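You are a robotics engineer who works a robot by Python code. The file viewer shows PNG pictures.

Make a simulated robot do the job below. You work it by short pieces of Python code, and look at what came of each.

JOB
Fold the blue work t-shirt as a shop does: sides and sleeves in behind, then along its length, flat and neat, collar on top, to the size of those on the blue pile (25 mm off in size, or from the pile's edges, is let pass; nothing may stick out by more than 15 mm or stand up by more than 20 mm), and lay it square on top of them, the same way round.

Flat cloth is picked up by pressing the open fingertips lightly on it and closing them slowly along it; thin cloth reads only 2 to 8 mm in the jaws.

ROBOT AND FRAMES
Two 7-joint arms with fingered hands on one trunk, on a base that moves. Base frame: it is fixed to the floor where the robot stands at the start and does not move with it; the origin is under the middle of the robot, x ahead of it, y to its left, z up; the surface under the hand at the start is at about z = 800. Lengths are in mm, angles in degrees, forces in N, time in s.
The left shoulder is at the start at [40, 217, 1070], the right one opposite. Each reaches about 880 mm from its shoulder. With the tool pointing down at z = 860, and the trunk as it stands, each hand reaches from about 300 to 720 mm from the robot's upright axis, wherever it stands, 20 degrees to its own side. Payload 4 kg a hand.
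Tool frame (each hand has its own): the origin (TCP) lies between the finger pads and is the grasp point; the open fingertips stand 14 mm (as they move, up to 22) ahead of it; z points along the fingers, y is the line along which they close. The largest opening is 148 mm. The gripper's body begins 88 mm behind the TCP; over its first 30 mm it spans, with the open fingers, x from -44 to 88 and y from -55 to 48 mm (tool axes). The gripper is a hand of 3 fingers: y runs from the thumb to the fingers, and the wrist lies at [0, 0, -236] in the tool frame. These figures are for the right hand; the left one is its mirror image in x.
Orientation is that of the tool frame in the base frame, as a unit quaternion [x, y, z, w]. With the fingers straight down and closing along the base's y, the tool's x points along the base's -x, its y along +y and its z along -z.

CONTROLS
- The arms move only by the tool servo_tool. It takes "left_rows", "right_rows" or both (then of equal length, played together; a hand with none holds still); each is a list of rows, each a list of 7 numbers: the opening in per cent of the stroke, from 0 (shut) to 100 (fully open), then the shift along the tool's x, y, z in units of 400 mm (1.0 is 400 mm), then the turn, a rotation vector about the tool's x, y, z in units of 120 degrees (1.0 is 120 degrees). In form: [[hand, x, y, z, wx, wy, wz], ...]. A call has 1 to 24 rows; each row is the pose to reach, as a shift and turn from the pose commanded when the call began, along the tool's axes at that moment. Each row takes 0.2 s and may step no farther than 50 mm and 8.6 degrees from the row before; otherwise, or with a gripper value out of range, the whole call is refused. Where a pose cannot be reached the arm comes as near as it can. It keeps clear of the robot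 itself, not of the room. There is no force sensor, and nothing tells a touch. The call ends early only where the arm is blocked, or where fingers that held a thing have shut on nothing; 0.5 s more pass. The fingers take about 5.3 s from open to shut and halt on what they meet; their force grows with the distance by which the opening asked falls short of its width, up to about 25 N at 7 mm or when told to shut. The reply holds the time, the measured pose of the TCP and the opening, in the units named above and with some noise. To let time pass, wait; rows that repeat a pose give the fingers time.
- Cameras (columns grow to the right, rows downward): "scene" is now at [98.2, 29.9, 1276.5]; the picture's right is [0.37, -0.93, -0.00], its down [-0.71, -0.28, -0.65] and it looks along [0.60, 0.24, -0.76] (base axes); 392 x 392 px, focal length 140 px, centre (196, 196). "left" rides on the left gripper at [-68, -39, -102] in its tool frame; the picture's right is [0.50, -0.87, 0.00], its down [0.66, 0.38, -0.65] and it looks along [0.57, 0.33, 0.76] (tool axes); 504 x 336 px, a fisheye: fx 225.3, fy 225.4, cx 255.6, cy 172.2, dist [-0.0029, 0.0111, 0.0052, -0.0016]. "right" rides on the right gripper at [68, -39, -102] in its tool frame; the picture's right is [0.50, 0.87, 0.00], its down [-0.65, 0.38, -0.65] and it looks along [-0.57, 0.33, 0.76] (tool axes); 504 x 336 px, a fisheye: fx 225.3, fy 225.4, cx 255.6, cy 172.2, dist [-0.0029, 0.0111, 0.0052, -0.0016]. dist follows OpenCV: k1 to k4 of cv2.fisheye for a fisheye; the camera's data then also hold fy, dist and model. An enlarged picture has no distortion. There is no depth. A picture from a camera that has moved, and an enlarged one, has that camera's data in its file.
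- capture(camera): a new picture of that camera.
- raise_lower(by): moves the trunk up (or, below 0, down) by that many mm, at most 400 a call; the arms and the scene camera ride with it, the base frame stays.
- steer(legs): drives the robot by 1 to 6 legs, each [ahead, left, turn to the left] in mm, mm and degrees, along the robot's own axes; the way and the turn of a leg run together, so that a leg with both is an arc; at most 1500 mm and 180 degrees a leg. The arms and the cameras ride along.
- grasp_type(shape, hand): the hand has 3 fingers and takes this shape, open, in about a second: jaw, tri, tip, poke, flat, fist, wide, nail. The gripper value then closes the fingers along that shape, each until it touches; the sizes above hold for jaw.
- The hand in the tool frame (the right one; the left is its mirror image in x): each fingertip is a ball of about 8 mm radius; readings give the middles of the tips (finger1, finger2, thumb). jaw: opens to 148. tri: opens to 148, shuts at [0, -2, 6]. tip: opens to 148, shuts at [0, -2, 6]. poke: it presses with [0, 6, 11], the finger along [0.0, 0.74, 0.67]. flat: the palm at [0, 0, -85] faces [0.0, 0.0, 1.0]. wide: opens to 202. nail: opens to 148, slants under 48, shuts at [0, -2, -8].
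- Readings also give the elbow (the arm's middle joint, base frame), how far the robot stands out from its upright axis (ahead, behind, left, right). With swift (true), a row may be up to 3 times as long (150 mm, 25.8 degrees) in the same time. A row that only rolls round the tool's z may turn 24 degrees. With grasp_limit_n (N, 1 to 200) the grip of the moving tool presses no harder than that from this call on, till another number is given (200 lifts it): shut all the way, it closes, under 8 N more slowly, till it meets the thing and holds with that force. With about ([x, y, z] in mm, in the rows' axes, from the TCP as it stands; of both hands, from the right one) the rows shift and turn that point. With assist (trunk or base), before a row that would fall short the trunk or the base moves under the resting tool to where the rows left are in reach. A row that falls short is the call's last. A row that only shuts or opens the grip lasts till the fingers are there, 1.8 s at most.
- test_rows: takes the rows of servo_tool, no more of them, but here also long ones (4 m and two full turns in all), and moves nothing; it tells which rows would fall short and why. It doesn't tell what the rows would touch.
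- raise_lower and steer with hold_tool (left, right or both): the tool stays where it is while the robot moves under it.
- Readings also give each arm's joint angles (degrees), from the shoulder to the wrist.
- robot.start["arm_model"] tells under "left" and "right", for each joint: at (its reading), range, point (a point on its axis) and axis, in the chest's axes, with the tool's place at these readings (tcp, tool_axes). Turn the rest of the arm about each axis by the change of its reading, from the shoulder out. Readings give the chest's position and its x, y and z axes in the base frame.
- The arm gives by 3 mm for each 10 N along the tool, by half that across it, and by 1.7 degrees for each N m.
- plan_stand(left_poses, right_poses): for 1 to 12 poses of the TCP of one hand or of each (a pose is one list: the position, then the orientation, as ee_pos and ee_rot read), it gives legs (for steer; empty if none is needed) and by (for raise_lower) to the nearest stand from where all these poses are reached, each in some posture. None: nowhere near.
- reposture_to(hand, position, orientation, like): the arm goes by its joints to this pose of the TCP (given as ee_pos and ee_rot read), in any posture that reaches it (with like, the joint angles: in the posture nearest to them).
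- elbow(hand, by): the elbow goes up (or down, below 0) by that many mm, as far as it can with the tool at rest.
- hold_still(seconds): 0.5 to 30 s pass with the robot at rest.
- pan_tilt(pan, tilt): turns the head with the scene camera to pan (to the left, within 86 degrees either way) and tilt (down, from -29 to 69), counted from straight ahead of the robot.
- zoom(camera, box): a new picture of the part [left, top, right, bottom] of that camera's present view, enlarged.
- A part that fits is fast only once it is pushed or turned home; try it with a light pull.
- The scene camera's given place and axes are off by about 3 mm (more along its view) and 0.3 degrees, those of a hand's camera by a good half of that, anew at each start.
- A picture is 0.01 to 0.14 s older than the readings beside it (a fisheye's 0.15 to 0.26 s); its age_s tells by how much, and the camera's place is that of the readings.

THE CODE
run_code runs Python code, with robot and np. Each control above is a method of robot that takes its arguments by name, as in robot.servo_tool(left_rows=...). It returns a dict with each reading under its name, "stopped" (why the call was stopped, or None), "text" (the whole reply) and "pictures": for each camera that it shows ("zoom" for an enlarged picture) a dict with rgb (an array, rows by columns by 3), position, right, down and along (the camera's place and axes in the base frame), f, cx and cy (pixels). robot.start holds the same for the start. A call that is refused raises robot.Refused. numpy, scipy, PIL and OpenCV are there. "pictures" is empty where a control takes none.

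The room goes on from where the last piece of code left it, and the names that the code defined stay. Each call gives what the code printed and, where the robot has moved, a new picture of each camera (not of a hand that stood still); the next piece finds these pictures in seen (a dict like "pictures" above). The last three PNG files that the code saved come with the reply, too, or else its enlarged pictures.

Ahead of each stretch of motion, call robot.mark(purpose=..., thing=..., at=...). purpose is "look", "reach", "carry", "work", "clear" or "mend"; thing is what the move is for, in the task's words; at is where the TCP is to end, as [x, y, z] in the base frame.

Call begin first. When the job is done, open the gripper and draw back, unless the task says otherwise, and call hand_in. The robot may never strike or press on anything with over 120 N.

Request:
begin()

```text
The code runs in /workdir/runs/start0.
time_s: 0.0
left_ee_pos: [527.0, 346.0, 1036.8]
left_ee_rot: [0.0, 1.0, -0.001, 0.0]
left_gripper_width: 147.9
left_shape: jaw
left_fingertips: [[-71.0, 41.1, 6.4], [71.4, 40.3, 6.4], [0.3, -81.9, 5.7]]
left_joint angles: [126.1, 45.3, -113.2, 78.5, -108.6, 121.7, -102.0]
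left_elbow: [271.0, 457.0, 1223.0]
right_ee_pos: [450.9, -37.7, 1040.1]
right_ee_rot: [0.002, 1.0, 0.0, -0.002]
right_gripper_width: 147.9
right_shape: jaw
right_fingertips: [[71.3, 40.9, 5.3], [-71.0, 41.4, 5.6], [-0.3, -82.5, 5.8]]
right_joint angles: [113.4, 17.7, -84.4, 93.3, -111.0, 125.7, 124.8]
right_elbow: [366.0, -299.0, 1215.0]
trunk travel left (down, up): [-240.0, 266.0]
robot x, y, heading: [-2.6, -0.1, 0.2]
stands out: [620.0, 280.0, 530.0, 360.0]
chest position: [5.0, 1.3, 1069.3]
chest axes: [[1.0, 0.0, -0.0046], [0.0, 1.0, -0.0012], [0.0046, 0.0012, 1.0]]
head pan, tilt: [21.5, 49.3]
at 0 s; pictures: scene, right, left
```

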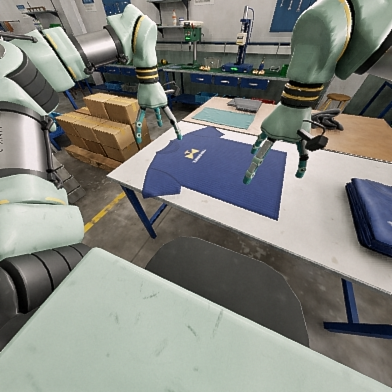

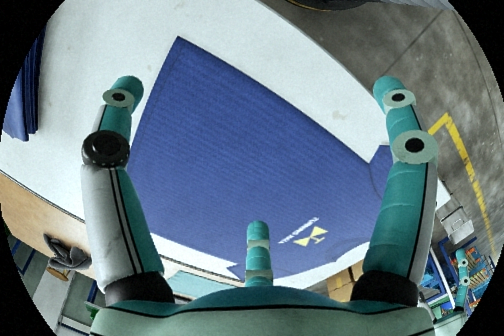

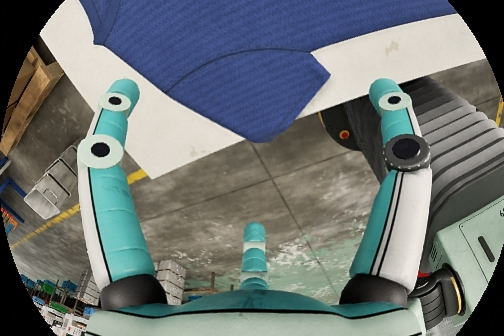

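```python
import numpy as np, cv2
from PIL import Image
print(robot.start.keys())
for k,v in robot.start.items():
    if k not in('pictures',): print(k, v)
for c,p in robot.start['pictures'].items():
    print(c,{k:v for k,v in p.items() if k!='rgb'})
z1=robot.zoom(camera='scene',box=[110,90,310,290])
z2=robot.zoom(camera='scene',box=[292,160,392,270])
print(z1['text']); print({k:v for k,v in z1['pictures']['zoom'].items() if k!='rgb'}, z1['pictures']['zoom']['rgb'].shape)
```

```text
dict_keys(['stopped', 'text', 'time_s', 'left_ee_pos', 'left_ee_rot', 'left_gripper_width', 'left_shape', 'left_fingertips', 'left_joint angles', 'left_elbow', 'right_ee_pos', 'right_ee_rot', 'right_gripper_width', 'right_shape', 'right_fingertips', 'right_joint angles', 'right_elbow', 'trunk travel left (down, up)', 'robot x, y, heading', 'stands out', 'chest position', 'chest axes', 'head pan, tilt', 'pictures', 'arm_model'])
stopped None
text time_s: 0.0
left_ee_pos: [527.0, 346.0, 1036.8]
left_ee_rot: [0.0, 1.0, -0.001, 0.0]
left_gripper_width: 147.9
left_shape: jaw
left_fingertips: [[-71.0, 41.1, 6.4], [71.4, 40.3, 6.4], [0.3, -81.9, 5.7]]
left_joint angles: [126.1, 45.3, -113.2, 78.5, -108.6, 121.7, -102.0]
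left_elbow: [271.0, 457.0, 1223.0]
right_ee_pos: [450.9, -37.7, 1040.1]
right_ee_rot: [0.002, 1.0, 0.0, -0.002]
right_gripper_width: 147.9
right_shape: jaw
right_fingertips: [[71.3, 40.9, 5.3], [-71.0, 41.4, 5.6], [-0.3, -82.5, 5.8]]
right_joint angles: [113.4, 17.7, -84.4, 93.3, -111.0, 125.7, 124.8]
right_elbow: [366.0, -299.0, 1215.0]
trunk travel left (down, up): [-240.0, 266.0]
robot x, y, heading: [-2.6, -0.1, 0.2]
stands out: [620.0, 280.0, 530.0, 360.0]
chest position: [5.0, 1.3, 1069.3]
chest axes: [[1.0, 0.0, -0.0046], [0.0, 1.0, -0.0012], [0.0046, 0.0012, 1.0]]
head pan, tilt: [21.5, 49.3]
time_s 0.0
left_ee_pos [527.0, 346.0, 1036.8]
left_ee_rot [0.0, 1.0, -0.001, 0.0]
left_gripper_width 147.9
left_shape jaw
left_fingertips [[-71.0, 41.1, 6.4], [71.4, 40.3, 6.4], [0.3, -81.9, 5.7]]
left_joint angles [126.1, 45.3, -113.2, 78.5, -108.6, 121.7, -102.0]
left_elbow [271.0, 457.0, 1223.0]
right_ee_pos [450.9, -37.7, 1040.1]
right_ee_rot [0.002, 1.0, 0.0, -0.002]
right_gripper_width 147.9
right_shape jaw
right_fingertips [[71.3, 40.9, 5.3], [-71.0, 41.4, 5.6], [-0.3, -82.5, 5.8]]
right_joint angles [113.4, 17.7, -84.4, 93.3, -111.0, 125.7, 124.8]
right_elbow [366.0, -299.0, 1215.0]
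trunk travel left (down, up) [-240.0, 266.0]
robot x, y, heading [-2.6, -0.1, 0.2]
stands out [620.0, 280.0, 530.0, 360.0]
chest position [5.0, 1.3, 1069.3]
chest axes [[1.0, 0.0, -0.0046], [0.0, 1.0, -0.0012], [0.0046, 0.0012, 1.0]]
head pan, tilt [21.5, 49.3]
arm_model {'left': {'at': [126.08, 45.26, -113.23, 78.46, -108.58, 121.67, -102.04], 'range': [[-66.0, 170.0], [-23.0, 147.0], [-147.0, 147.0], [2.0, 144.0], [-164.0, 164.0], [-164.0, 164.0], [-172.0, 172.0]], 'point': [[35.0, 145.1, 1.2], [35.0, 215.3, 1.2], [97.2, 293.1, 47.0], [265.0, 455.1, 156.0], [353.3, 436.1, 181.2], [515.3, 343.2, 209.7], [515.8, 343.3, 154.7]], 'axis': [[0.0, -1.0, -0.0012], [-0.5926, -0.001, 0.8055], [-0.567, -0.7098, -0.418], [0.3188, 0.2788, -0.9059], [-0.8576, 0.4919, -0.1505], [-0.1856, 0.8461, 0.4996], [-0.0088, -0.0013, 1.0]], 'slides': [False, False, False, False, False, False, False], 'tcp': [517.4, 343.5, -26.0], 'tool_axes': [[-1.0, -0.0006, -0.0088], [-0.0006, 1.0, 0.0013], [0.0088, 0.0013, -1.0]]}, 'right': {'at': [113.4, 17.73, -84.38, 93.27, -111.0, 125.7, 124.8], 'range': [[-66.0, 170.0], [-23.0, 147.0], [-147.0, 147.0], [2.0, 144.0], [-164.0, 164.0], [-164.0, 164.0], [-172.0, 172.0]], 'point': [[35.0, -147.7, 0.8], [35.0, -217.8, 0.7], [130.6, -251.2, 42.6], [360.8, -300.7, 146.6], [404.1, -222.6, 175.4], [439.7, -40.6, 211.3], [440.0, -40.5, 156.3]], 'axis': [[0.0, -1.0, -0.0012], [0.4015, 0.0011, -0.9159], [0.8724, -0.3049, 0.382], [-0.4268, -0.0943, 0.8994], [0.1882, 0.9635, 0.1903], [-0.4886, 0.7137, -0.502], [0.0064, 0.0018, -1.0]], 'slides': [False, False, False, False, False, False, False], 'tcp': [441.2, -40.2, -24.3], 'tool_axes': [[-1.0, 0.0034, -0.0064], [0.0034, 1.0, 0.0018], [0.0064, 0.0018, -1.0]]}}
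scene {'position': array([  98.2,   29.9, 1276.5]), 'right': array([ 3.664e-01, -9.304e-01, -6.000e-04]), 'down': array([-0.7087, -0.2787, -0.6482]), 'along': array([ 0.6029,  0.2379, -0.7615]), 'f': 140.2, 'cx': 196.0, 'cy': 196.0, 'age_s': 0.044}
right {'position': array([ 383.6,  -77.8, 1143.4]), 'right': array([-0.4972,  0.8676,  0.003 ]), 'down': array([0.6584, 0.3751, 0.6525]), 'along': array([ 0.5649,  0.3264, -0.7578]), 'f': 225.3, 'cx': 255.6, 'cy': 172.2, 'fy': 225.4, 'dist': array([-0.0029,  0.0111,  0.0052, -0.0016]), 'model': 'fisheye', 'age_s': 0.222}
left {'position': array([ 595. ,  307.3, 1139.1]), 'right': array([-4.993e-01, -8.664e-01, -4.000e-04]), 'down': array([-0.6552,  0.3773,  0.6544]), 'along': array([-0.5669,  0.327 , -0.7561]), 'f': 225.3, 'cx': 255.6, 'cy': 172.2, 'fy': 225.4, 'dist': array([-0.0029,  0.0111,  0.0052, -0.0016]), 'model': 'fisheye', 'age_s': 0.206}
1.96 times; it has an f, cx and cy of its own
{'position': array([  98.2,   29.9, 1276.5]), 'right': array([ 3.664e-01, -9.304e-01, -6.000e-04]), 'down': array([-0.7087, -0.2787, -0.6482]), 'along': array([ 0.6029,  0.2379, -0.7615]), 'f': 274.9, 'cx': 168.6, 'cy': 207.8, 'age_s': 0.044} (392, 392, 3)
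at 0 s; pictures: 002_zoom.png, 003_zoom.png
```

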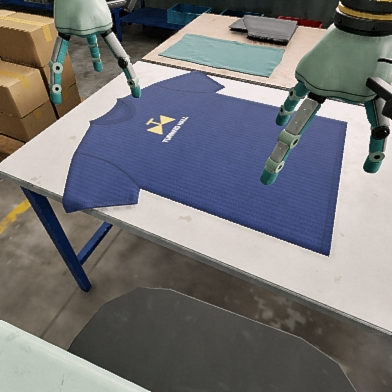

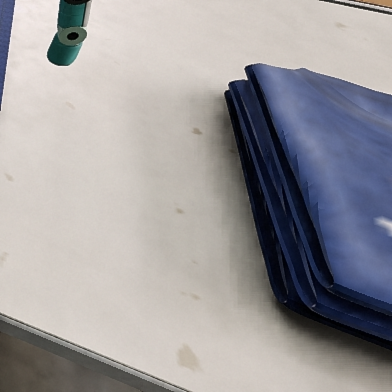

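```python
import numpy as np, cv2
from PIL import Image, ImageDraw
from scipy.spatial.transform import Rotation as Rot
def proj(p,P):
    P=np.asarray(P,float); d=P-np.asarray(p['position'])
    x=d@np.asarray(p['right']); y=d@np.asarray(p['down']); z=d@np.asarray(p['along'])
    if p.get('model')=='fisheye':
        r=np.hypot(x,y); th=np.arctan2(r,z); k=p['dist']
        td=th*(1+k[0]*th**2+k[1]*th**4+k[2]*th**6+k[3]*th**8)
        s=td/np.maximum(r,1e-9)
        u=p['cx']+p['f']*x*s; v=p['cy']+p.get('fy',p['f'])*y*s
        bad=th>1.35
    else:
        zz=np.maximum(z,1e-6)
        u=p['cx']+p['f']*x/zz; v=p['cy']+p['f']*y/zz; bad=z<=1
    u=np.where(bad,-1e4,u); v=np.where(bad,-1e4,v)
    return np.stack([u,v],-1)
def ray(p,u,v):
    x=(u-p['cx'])/p['f']; y=(v-p['cy'])/p.get('fy',p['f'])
    if p.get('model')=='fisheye':
        td=np.hypot(x,y); th=td;k=p['dist']
        for _ in range(20): th=td/(1+k[0]*th**2+k[1]*th**4+k[2]*th**6+k[3]*th**8)
        s=np.sin(th)/max(td,1e-9); d=np.array([x*s,y*s,np.cos(th)])
    else: d=np.array([x,y,1.])
    d=d[0]*np.asarray(p['right'])+d[1]*np.asarray(p['down'])+d[2]*np.asarray(p['along'])
    return d/np.linalg.norm(d)
def hit(p,u,v,z=800):
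    d=ray(p,u,v); o=np.asarray(p['position']); return o+d*(z-o[2])/d[2]
def tri(obs):
    A=np.zeros((3,3));b=np.zeros(3)
    for p,u,v in obs:
        d=ray(p,u,v);M=np.eye(3)-np.outer(d,d);A+=M;b+=M@np.asarray(p['position'])
    X=np.linalg.solve(A,b)
    return X,[np.round(proj(p,X)-[u,v],1) for p,u,v in obs]
def ortho(ps,xr=(250,1150),yr=(-750,750),z=800,s=0.8,grid=100,name=None):
    if isinstance(ps,dict): ps=[ps]
    xs=np.arange(xr[1],xr[0],-1/s); ys=np.arange(yr[1],yr[0],-1/s)
    X,Y=np.meshgrid(xs,ys,indexing='ij'); P=np.stack([X,Y,np.full_like(X,z)],-1)
    out=np.zeros(X.shape+(3,),np.uint8)
    for p in ps:
        uv=(proj(p,P)-0.5).astype(np.float32); h,w=p['rgb'].shape[:2]
        im=cv2.remap(p['rgb'],uv[...,0],uv[...,1],cv2.INTER_CUBIC)
        m=(uv[...,0]>=1)&(uv[...,0]<=w-2)&(uv[...,1]>=1)&(uv[...,1]<=h-2)
        out[m]=im[m]
    raw=out.copy()
    if grid:
        ov=out.copy()
        for x in np.arange(np.ceil(xr[0]/grid)*grid,xr[1],grid):
            r=int(round((xr[1]-x)*s)); cv2.line(ov,(0,r),(out.shape[1],r),(255,0,0),1)
        for y in np.arange(np.ceil(yr[0]/grid)*grid,yr[1],grid):
            c=int(round((yr[1]-y)*s)); cv2.line(ov,(c,0),(c,out.shape[0]),(255,0,0),1)
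        out=cv2.addWeighted(ov,0.35,out,0.65,0)
        for x in np.arange(np.ceil(xr[0]/grid)*grid,xr[1],grid):
            r=int(round((xr[1]-x)*s)); cv2.putText(out,str(int(x)),(2,r-2),0,0.4,(255,60,0),1)
        for y in np.arange(np.ceil(yr[0]/grid)*grid,yr[1],grid):
            c=int(round((yr[1]-y)*s)); cv2.putText(out,str(int(y)),(c+2,12),0,0.4,(255,60,0),1)
    if name: Image.fromarray(out).save(name)
    return raw
def zm(cam,box): return robot.zoom(camera=cam,box=[float(b) for b in box])['pictures']['zoom']
def tiles(cam,box,size=80,ov=6):
    ps=[]
    nx=int(np.ceil((box[2]-box[0]-ov)/(size-ov))); ny=int(np.ceil((box[3]-box[1]-ov)/(size-ov)))
    for x in np.linspace(box[0],max(box[0],box[2]-size),nx):
        for y in np.linspace(box[1],max(box[1],box[3]-size),ny):
            ps.append(zm(cam,[round(x),round(y),round(x)+size,round(y)+size]))
    return ps
S0=robot.start['pictures']
T0=tiles('scene',[100,110,392,290],80)
print(len(T0))
ortho([S0['scene']]+T0,name='o0.png');
robot.mark(purpose='look',thing='blue pile',at=[451,-38,1040])
r=robot.pan_tilt(pan=-30,tilt=45)
print(r['text'])
```

```text
12
time_s: 1.6
left_ee_pos: [527.2, 346.4, 1036.5]
left_ee_rot: [0.0, 1.0, -0.001, -0.001]
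left_gripper_width: 147.9
left_shape: jaw
left_fingertips: [[-71.0, 41.1, 6.4], [71.4, 40.3, 6.4], [0.3, -81.9, 5.7]]
left_joint angles: [126.0, 45.3, -113.3, 78.3, -108.5, 121.7, -102.2]
left_elbow: [271.0, 457.0, 1223.0]
right_ee_pos: [451.0, -37.5, 1039.8]
right_ee_rot: [0.002, 1.0, -0.001, -0.002]
right_gripper_width: 147.9
right_shape: jaw
right_fingertips: [[71.3, 40.9, 5.3], [-71.0, 41.4, 5.6], [-0.3, -82.5, 5.8]]
right_joint angles: [113.4, 17.6, -84.5, 93.2, -111.0, 125.7, 124.7]
right_elbow: [367.0, -299.0, 1215.0]
trunk travel left (down, up): [-240.0, 266.0]
robot x, y, heading: [-2.6, -0.1, 0.2]
stands out: [620.0, 280.0, 530.0, 360.0]
chest position: [5.0, 1.2, 1069.3]
chest axes: [[1.0, 0.0, -0.0047], [0.0, 1.0, -0.0012], [0.0047, 0.0012, 1.0]]
head pan, tilt: [-29.9, 44.9]
at 2 s; pictures: scene, o0.png
```

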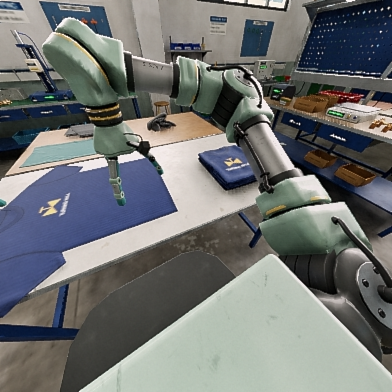

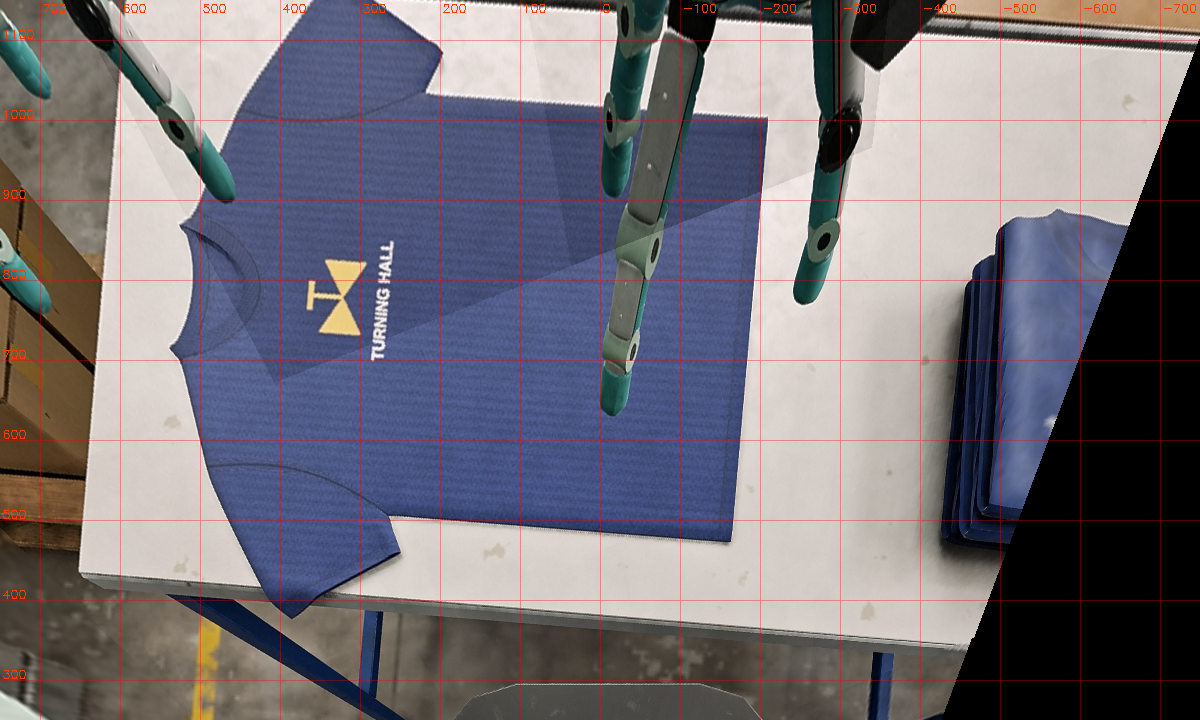

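```python
S1=seen['scene']
zp=zm('scene',[190,130,270,210])
Image.fromarray(zp['rgb']).resize((1176,1176),Image.BICUBIC).save('p1.png')
T1=tiles('scene',[0,120,300,300],80)
ortho([S1]+T1,xr=(200,1250),yr=(-1100,400),name='o1.png');
zp0=z2['pictures']['zoom']
Image.fromarray(zp0['rgb']).resize((1176,1176),Image.BICUBIC).save('p0.png')
```

```text
at 2 s; pictures: p1.png, o1.png, p0.png
```

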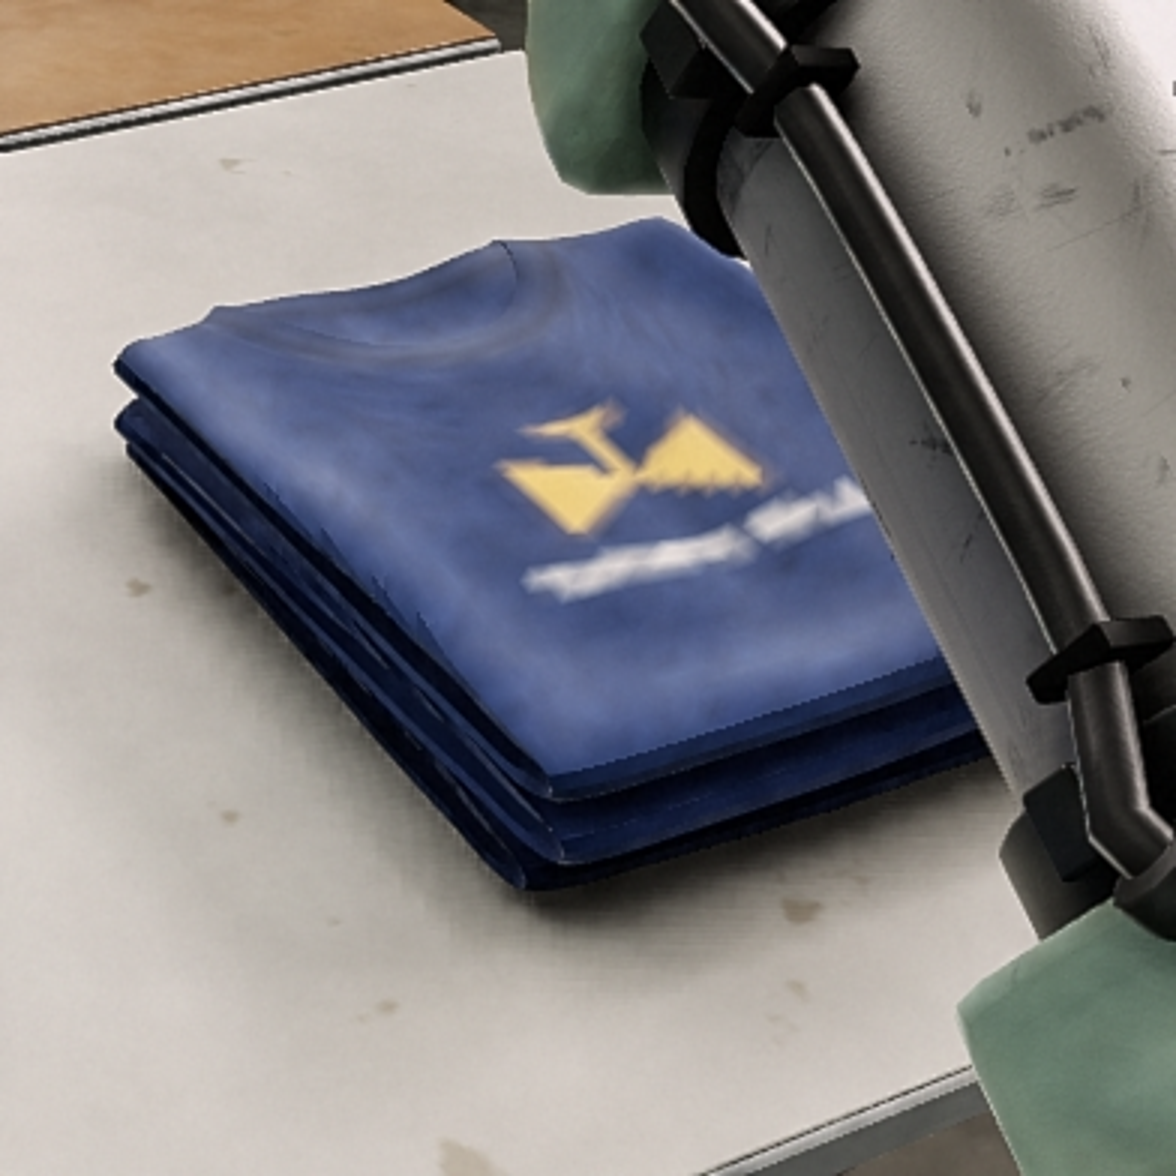

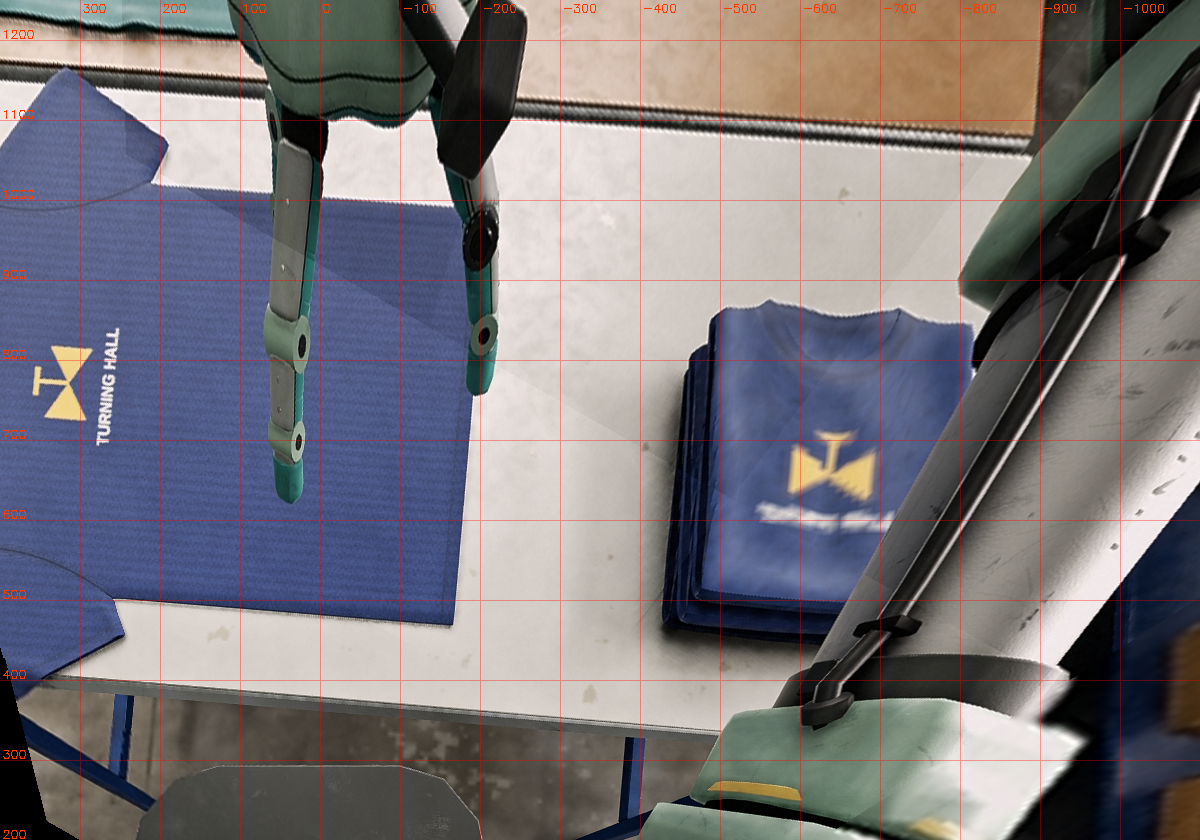

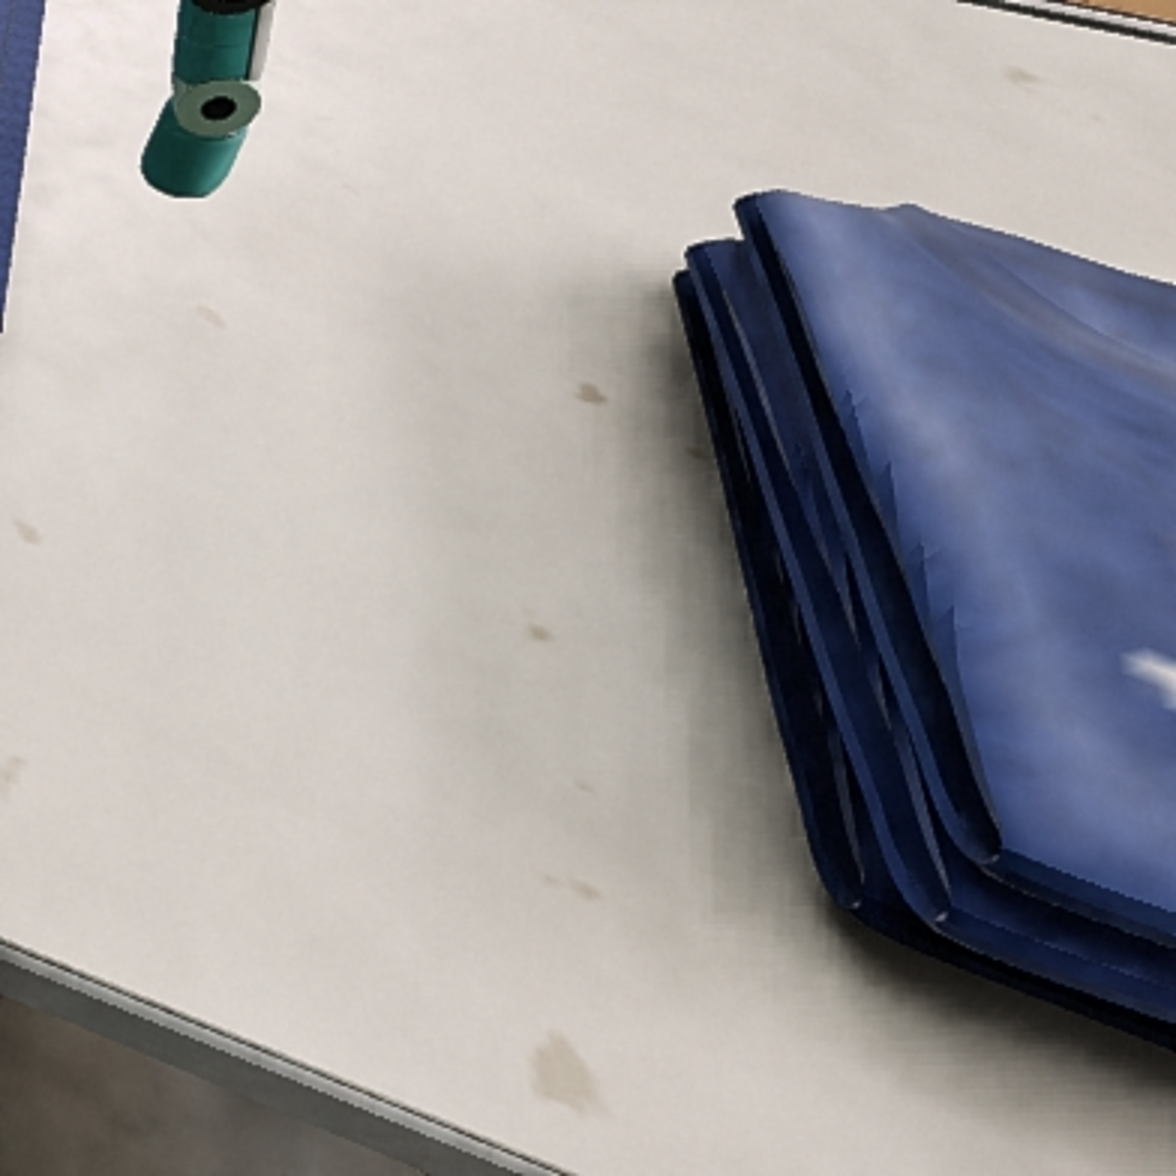

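```python
a=zm('left',[220,20,350,150]); b=zm('left',[60,0,170,90]); c=zm('right',[130,15,230,115]); d=zm('right',[0,20,110,160])
print(a['rgb'].shape,d['rgb'].shape)
def save(p,n,k=2): Image.fromarray(p['rgb']).resize((p['rgb'].shape[1]*k,p['rgb'].shape[0]*k),Image.BICUBIC).save(n)
save(a,'a.png');save(c,'c.png');save(d,'d.png')
```

```text
(504, 504, 3) (504, 504, 3)
at 2 s; pictures: a.png, c.png, d.png
```

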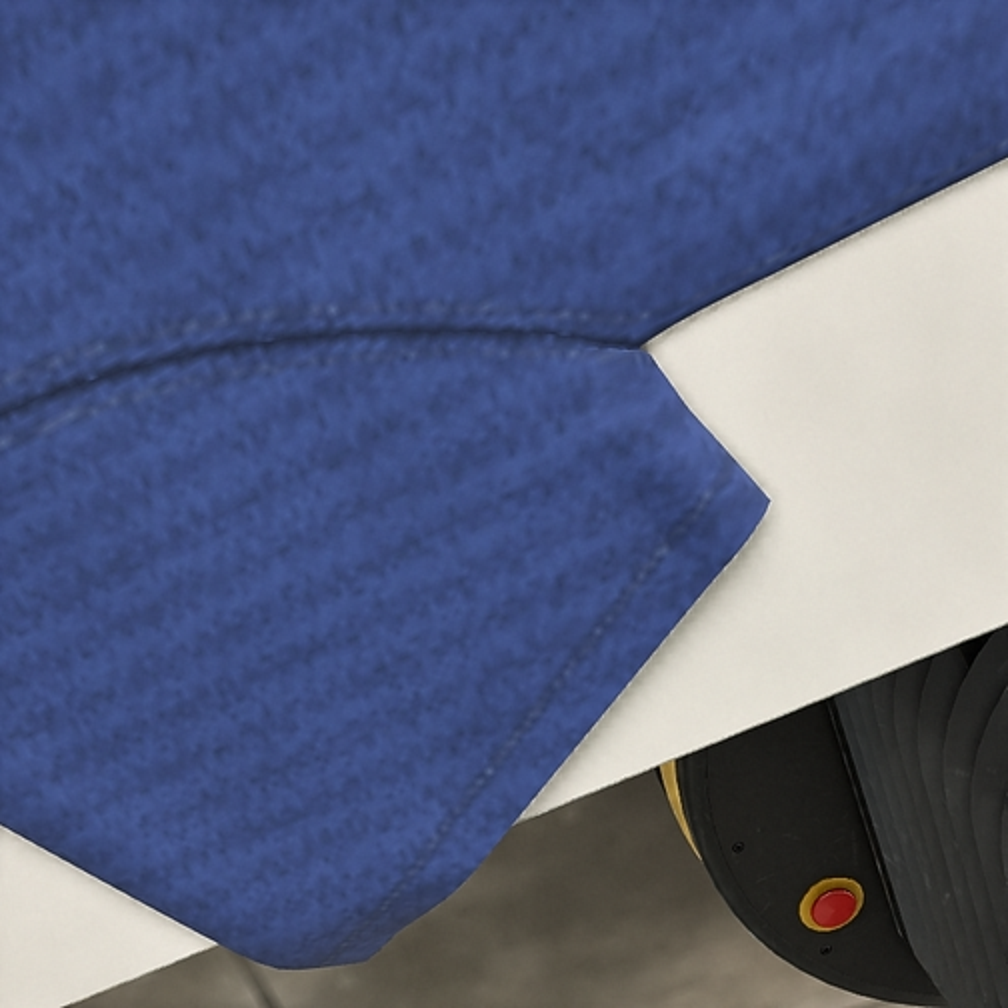

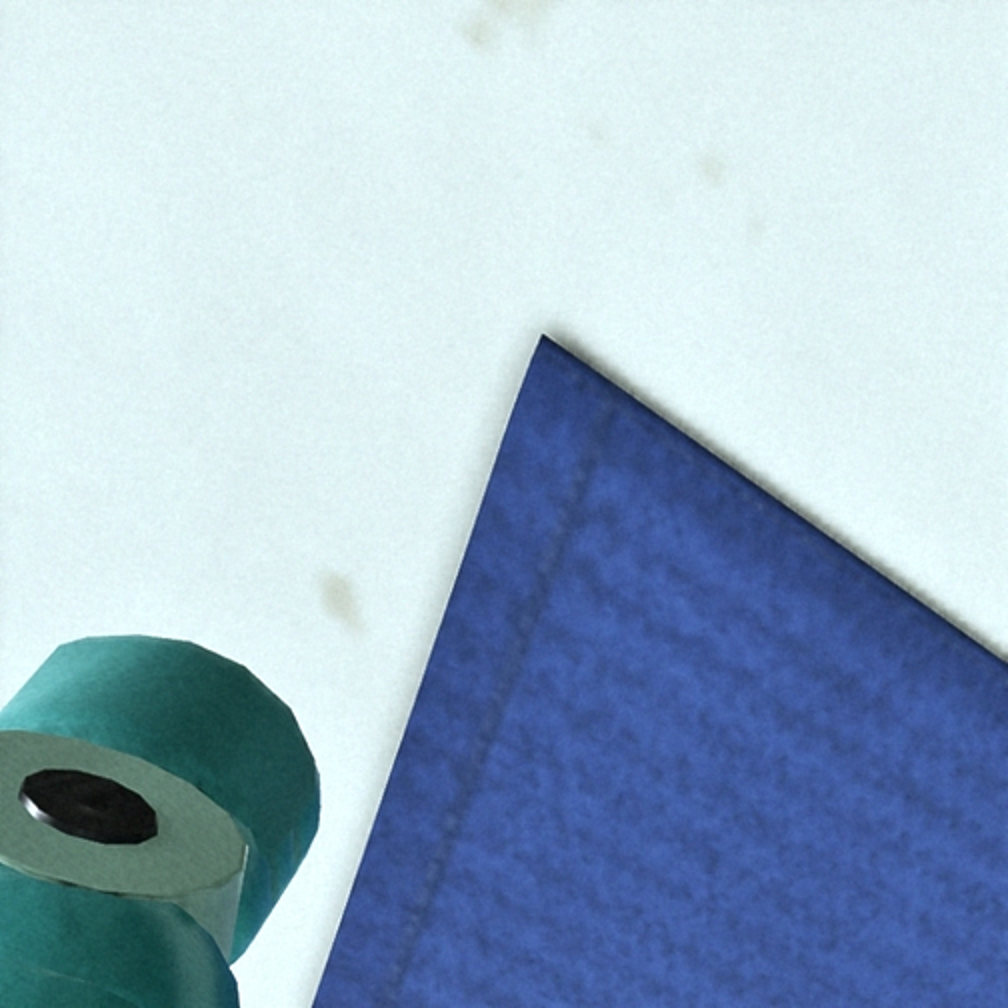

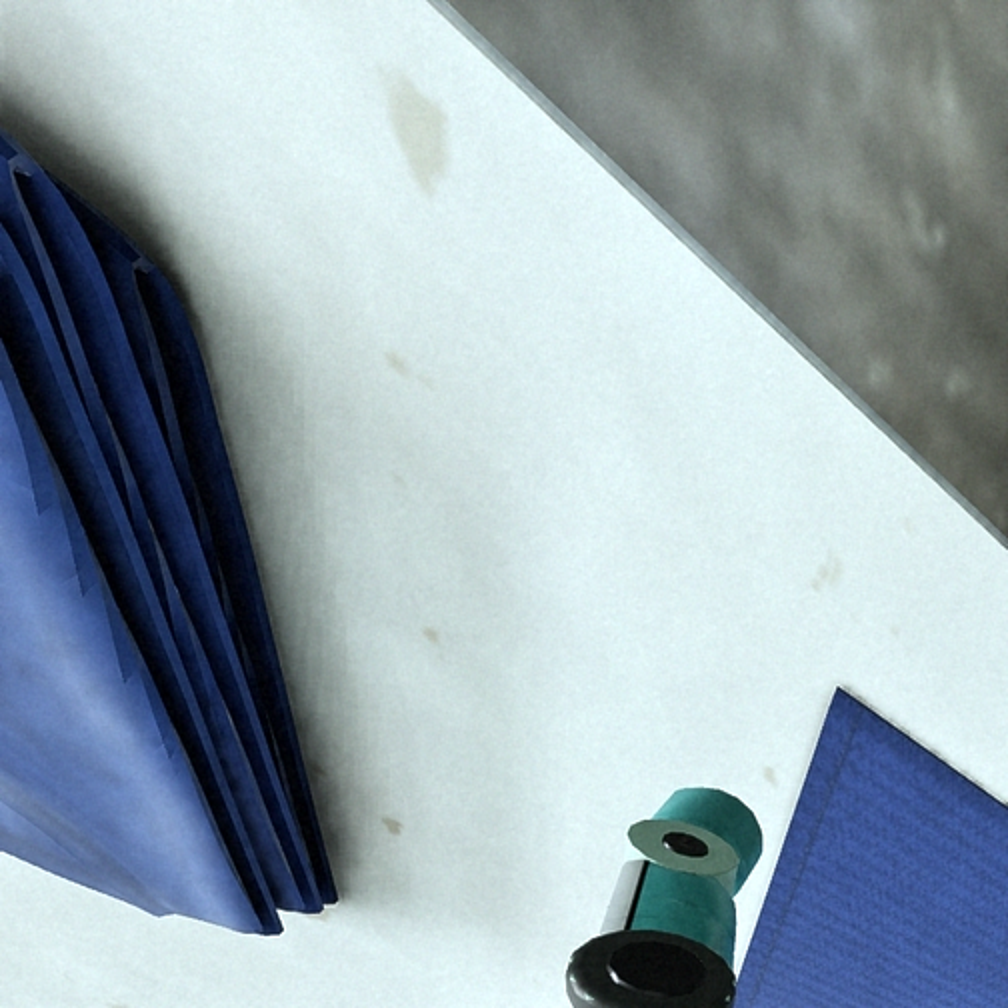

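```python
# stains seen in right-hand zoom d (2x saved), scene zoom zp0 (3x), scene zoom zp (3x)
for nm,(u1,v1),(u2,v2),(u3,v3) in [('s1',(392,825),(591,393),(138,587)),('s2',(432,636),(539,632),(230,817)),('s3',(395,362),(586,890),(387,1006))]:
    print(nm,tri([(d,u1/2,v1/2),(zp0,u2/3,v2/3),(zp,u3/3,v3/3)]))
print('hem corner',hit(c,543/2,334/2,803),hit(d,838/2,686/2,803))
print('armpit',hit(a,648/2,348/2,803),'cuff',hit(a,770/2,500/2,803))
ortho([S0['right']],xr=(250,1150),yr=(-750,750),name='or.png');
ortho([S0['left']],xr=(250,1150),yr=(-750,750),name='ol.png');
save(b,'b.png')
```

```text
s1 (array([ 687.3081055 , -400.23595358,  806.20508374]), [array([-1.9,  0.7]), array([0.7, 3.2]), array([-2.6, -0.7])])
s2 (array([ 550.0723902 , -356.11397634,  806.55922756]), [array([-1.7,  0.1]), array([1.1, 3. ]), array([-2.7, -0.6])])
s3 (array([ 445.35673672, -348.72850492,  808.38637546]), [array([-0.8,  0.2]), array([2.2, 2.8]), array([-2.7, -0.3])])
hem corner [ 464.13124903 -162.13258191  803.        ] [ 463.95713221 -161.9866752   803.        ]
armpit [502.42791286 265.76986166 803.        ] cuff [457.9403671  251.39485358 803.        ]
at 2 s; pictures: or.png, ol.png, b.png
```

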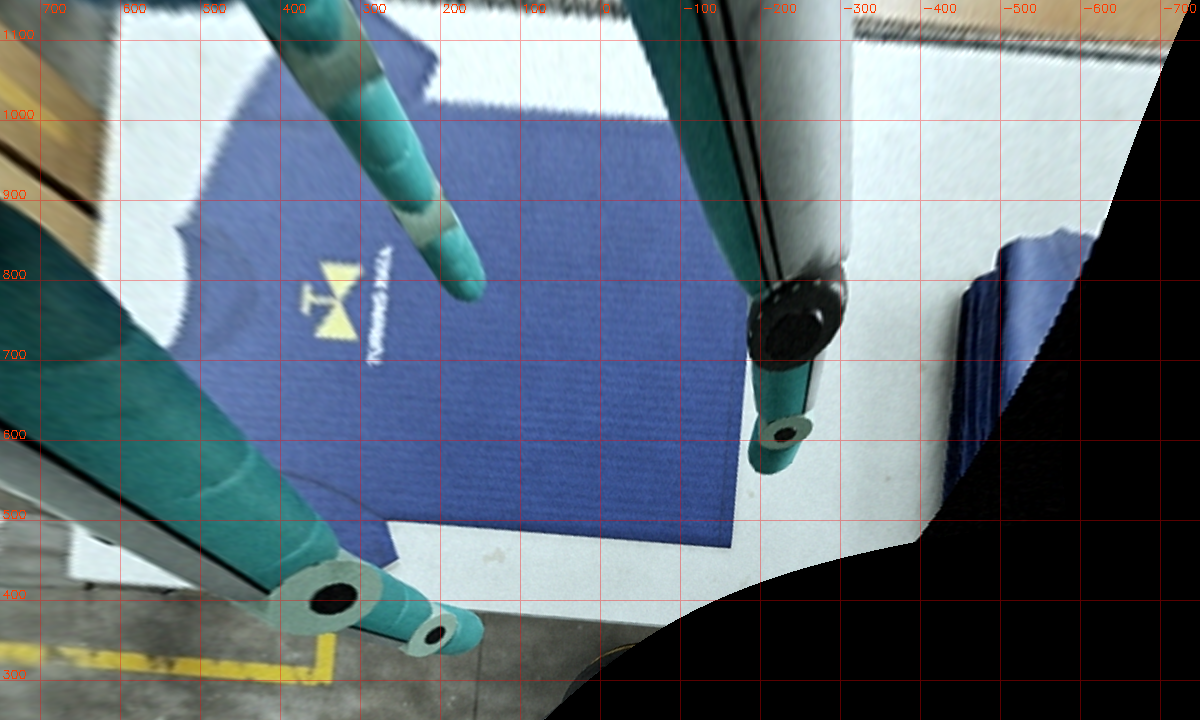

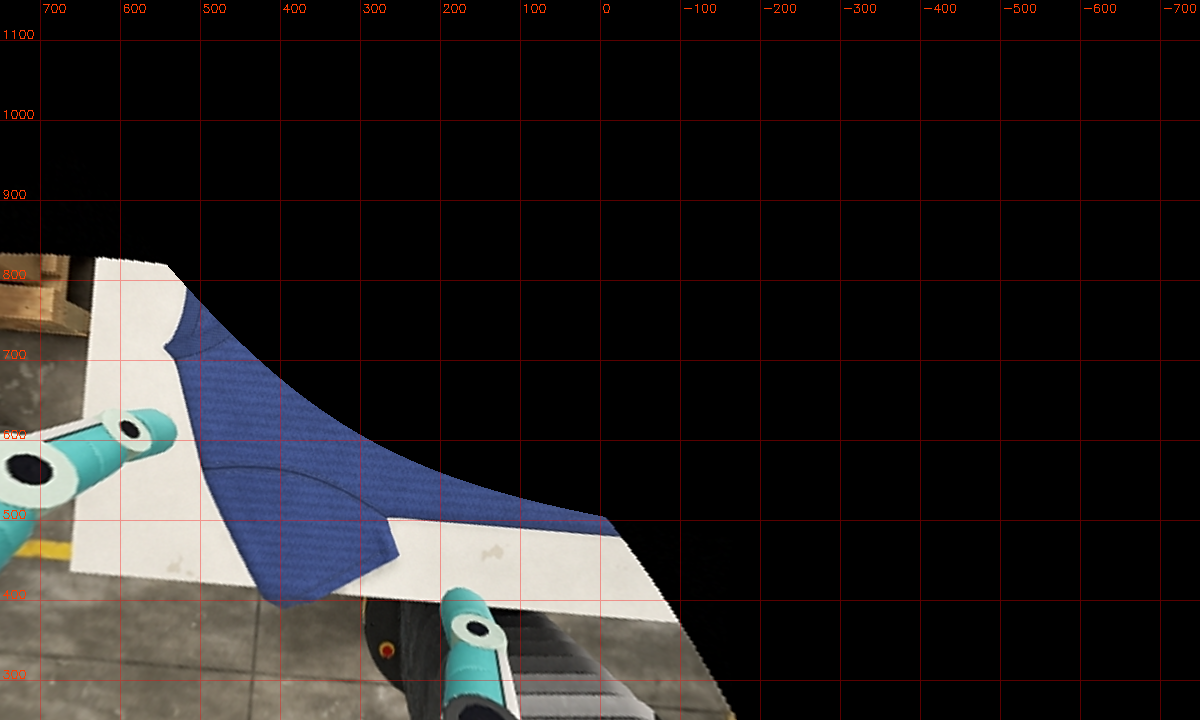

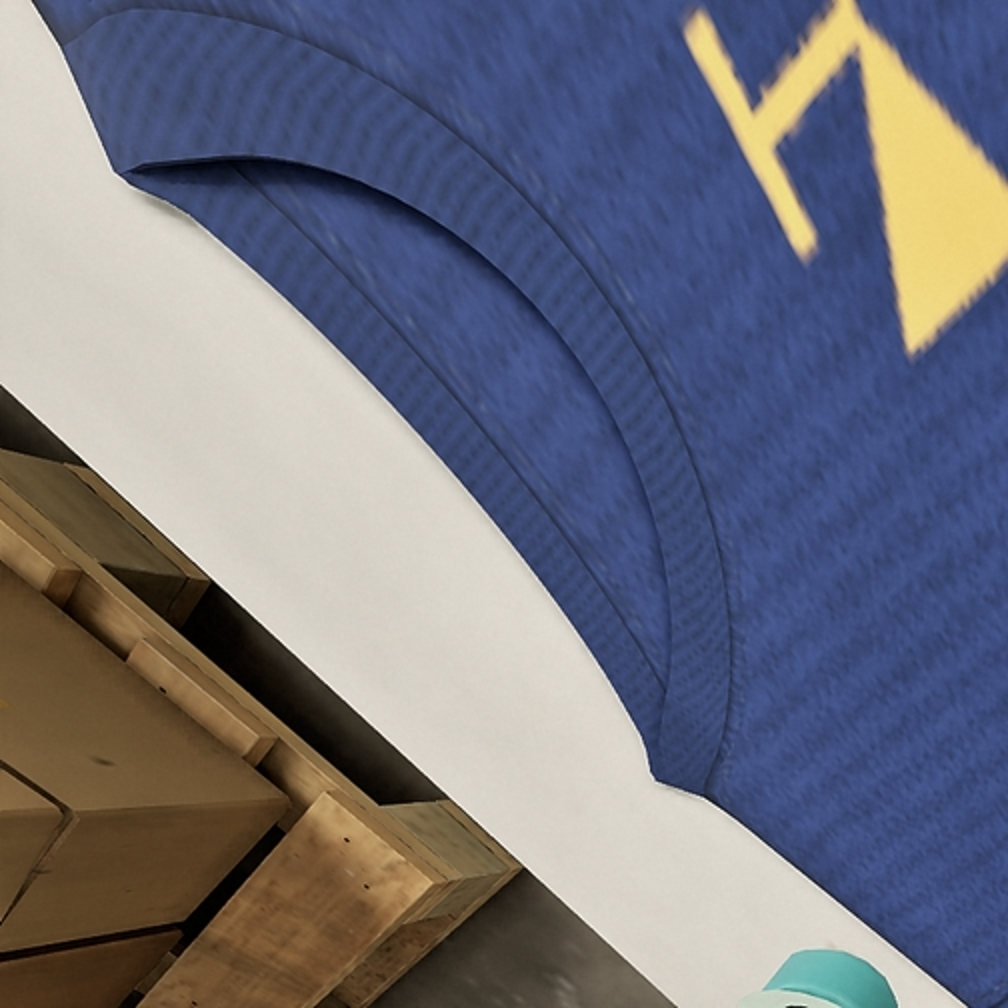

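```python
e=zm('right',[0,30,70,150]); 
save(e,'e.png')
f=zm('right',[0,10,60,70]); save(f,'f.png')
# table frame
TH=np.radians(-4.7); U=np.array([np.cos(TH),np.sin(TH),0]); V=np.array([-np.sin(TH),np.cos(TH),0])
def W(u,v,z): return U*u+V*v+np.array([0,0,z])
def UV(P): P=np.asarray(P,float); return np.array([P@U,P@V,P[2]])
def orthoT(ps,ur=(300,1200),vr=(-400,800),z=803,s=1.0,grid=50,name=None,marks=()):
    if isinstance(ps,dict): ps=[ps]
    us=ur[1]-(np.arange(int((ur[1]-ur[0])*s)))/s; vs=vr[1]-(np.arange(int((vr[1]-vr[0])*s)))/s
    A,B=np.meshgrid(us,vs,indexing='ij'); P=A[...,None]*U+B[...,None]*V+np.array([0,0,z])
    out=np.zeros(A.shape+(3,),np.uint8)
    for p in ps:
        uv=(proj(p,P)-0.5).astype(np.float32); h,w=p['rgb'].shape[:2]
        im=cv2.remap(p['rgb'],uv[...,0],uv[...,1],cv2.INTER_CUBIC)
        m=(uv[...,0]>=1)&(uv[...,0]<=w-2)&(uv[...,1]>=1)&(uv[...,1]<=h-2)
        out[m]=im[m]
    raw=out.copy()
    if grid:
        ov=out.copy()
        gu=np.arange(np.ceil(ur[0]/grid)*grid,ur[1],grid); gv=np.arange(np.ceil(vr[0]/grid)*grid,vr[1],grid)
        for x in gu: r=int(round((ur[1]-x)*s)); cv2.line(ov,(0,r),(out.shape[1],r),(255,0,0),1)
        for y in gv: c=int(round((vr[1]-y)*s)); cv2.line(ov,(c,0),(c,out.shape[0]),(255,0,0),1)
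        out=cv2.addWeighted(ov,0.3,out,0.7,0)
        for x in gu: r=int(round((ur[1]-x)*s)); cv2.putText(out,str(int(x)),(2,r-2),0,0.4,(255,60,0),1)
        for y in gv: c=int(round((vr[1]-y)*s)); cv2.putText(out,str(int(y)),(c+2,12),0,0.4,(255,60,0),1)
    for (mu,mv) in marks: cv2.drawMarker(out,(int((vr[1]-mv)*s),int((ur[1]-mu)*s)),(0,255,0),cv2.MARKER_CROSS,12,1)
    if name: Image.fromarray(out).save(name)
    return raw
orthoT(T0,name='t0.png');
```

```text
at 2 s; pictures: e.png, f.png, t0.png
```

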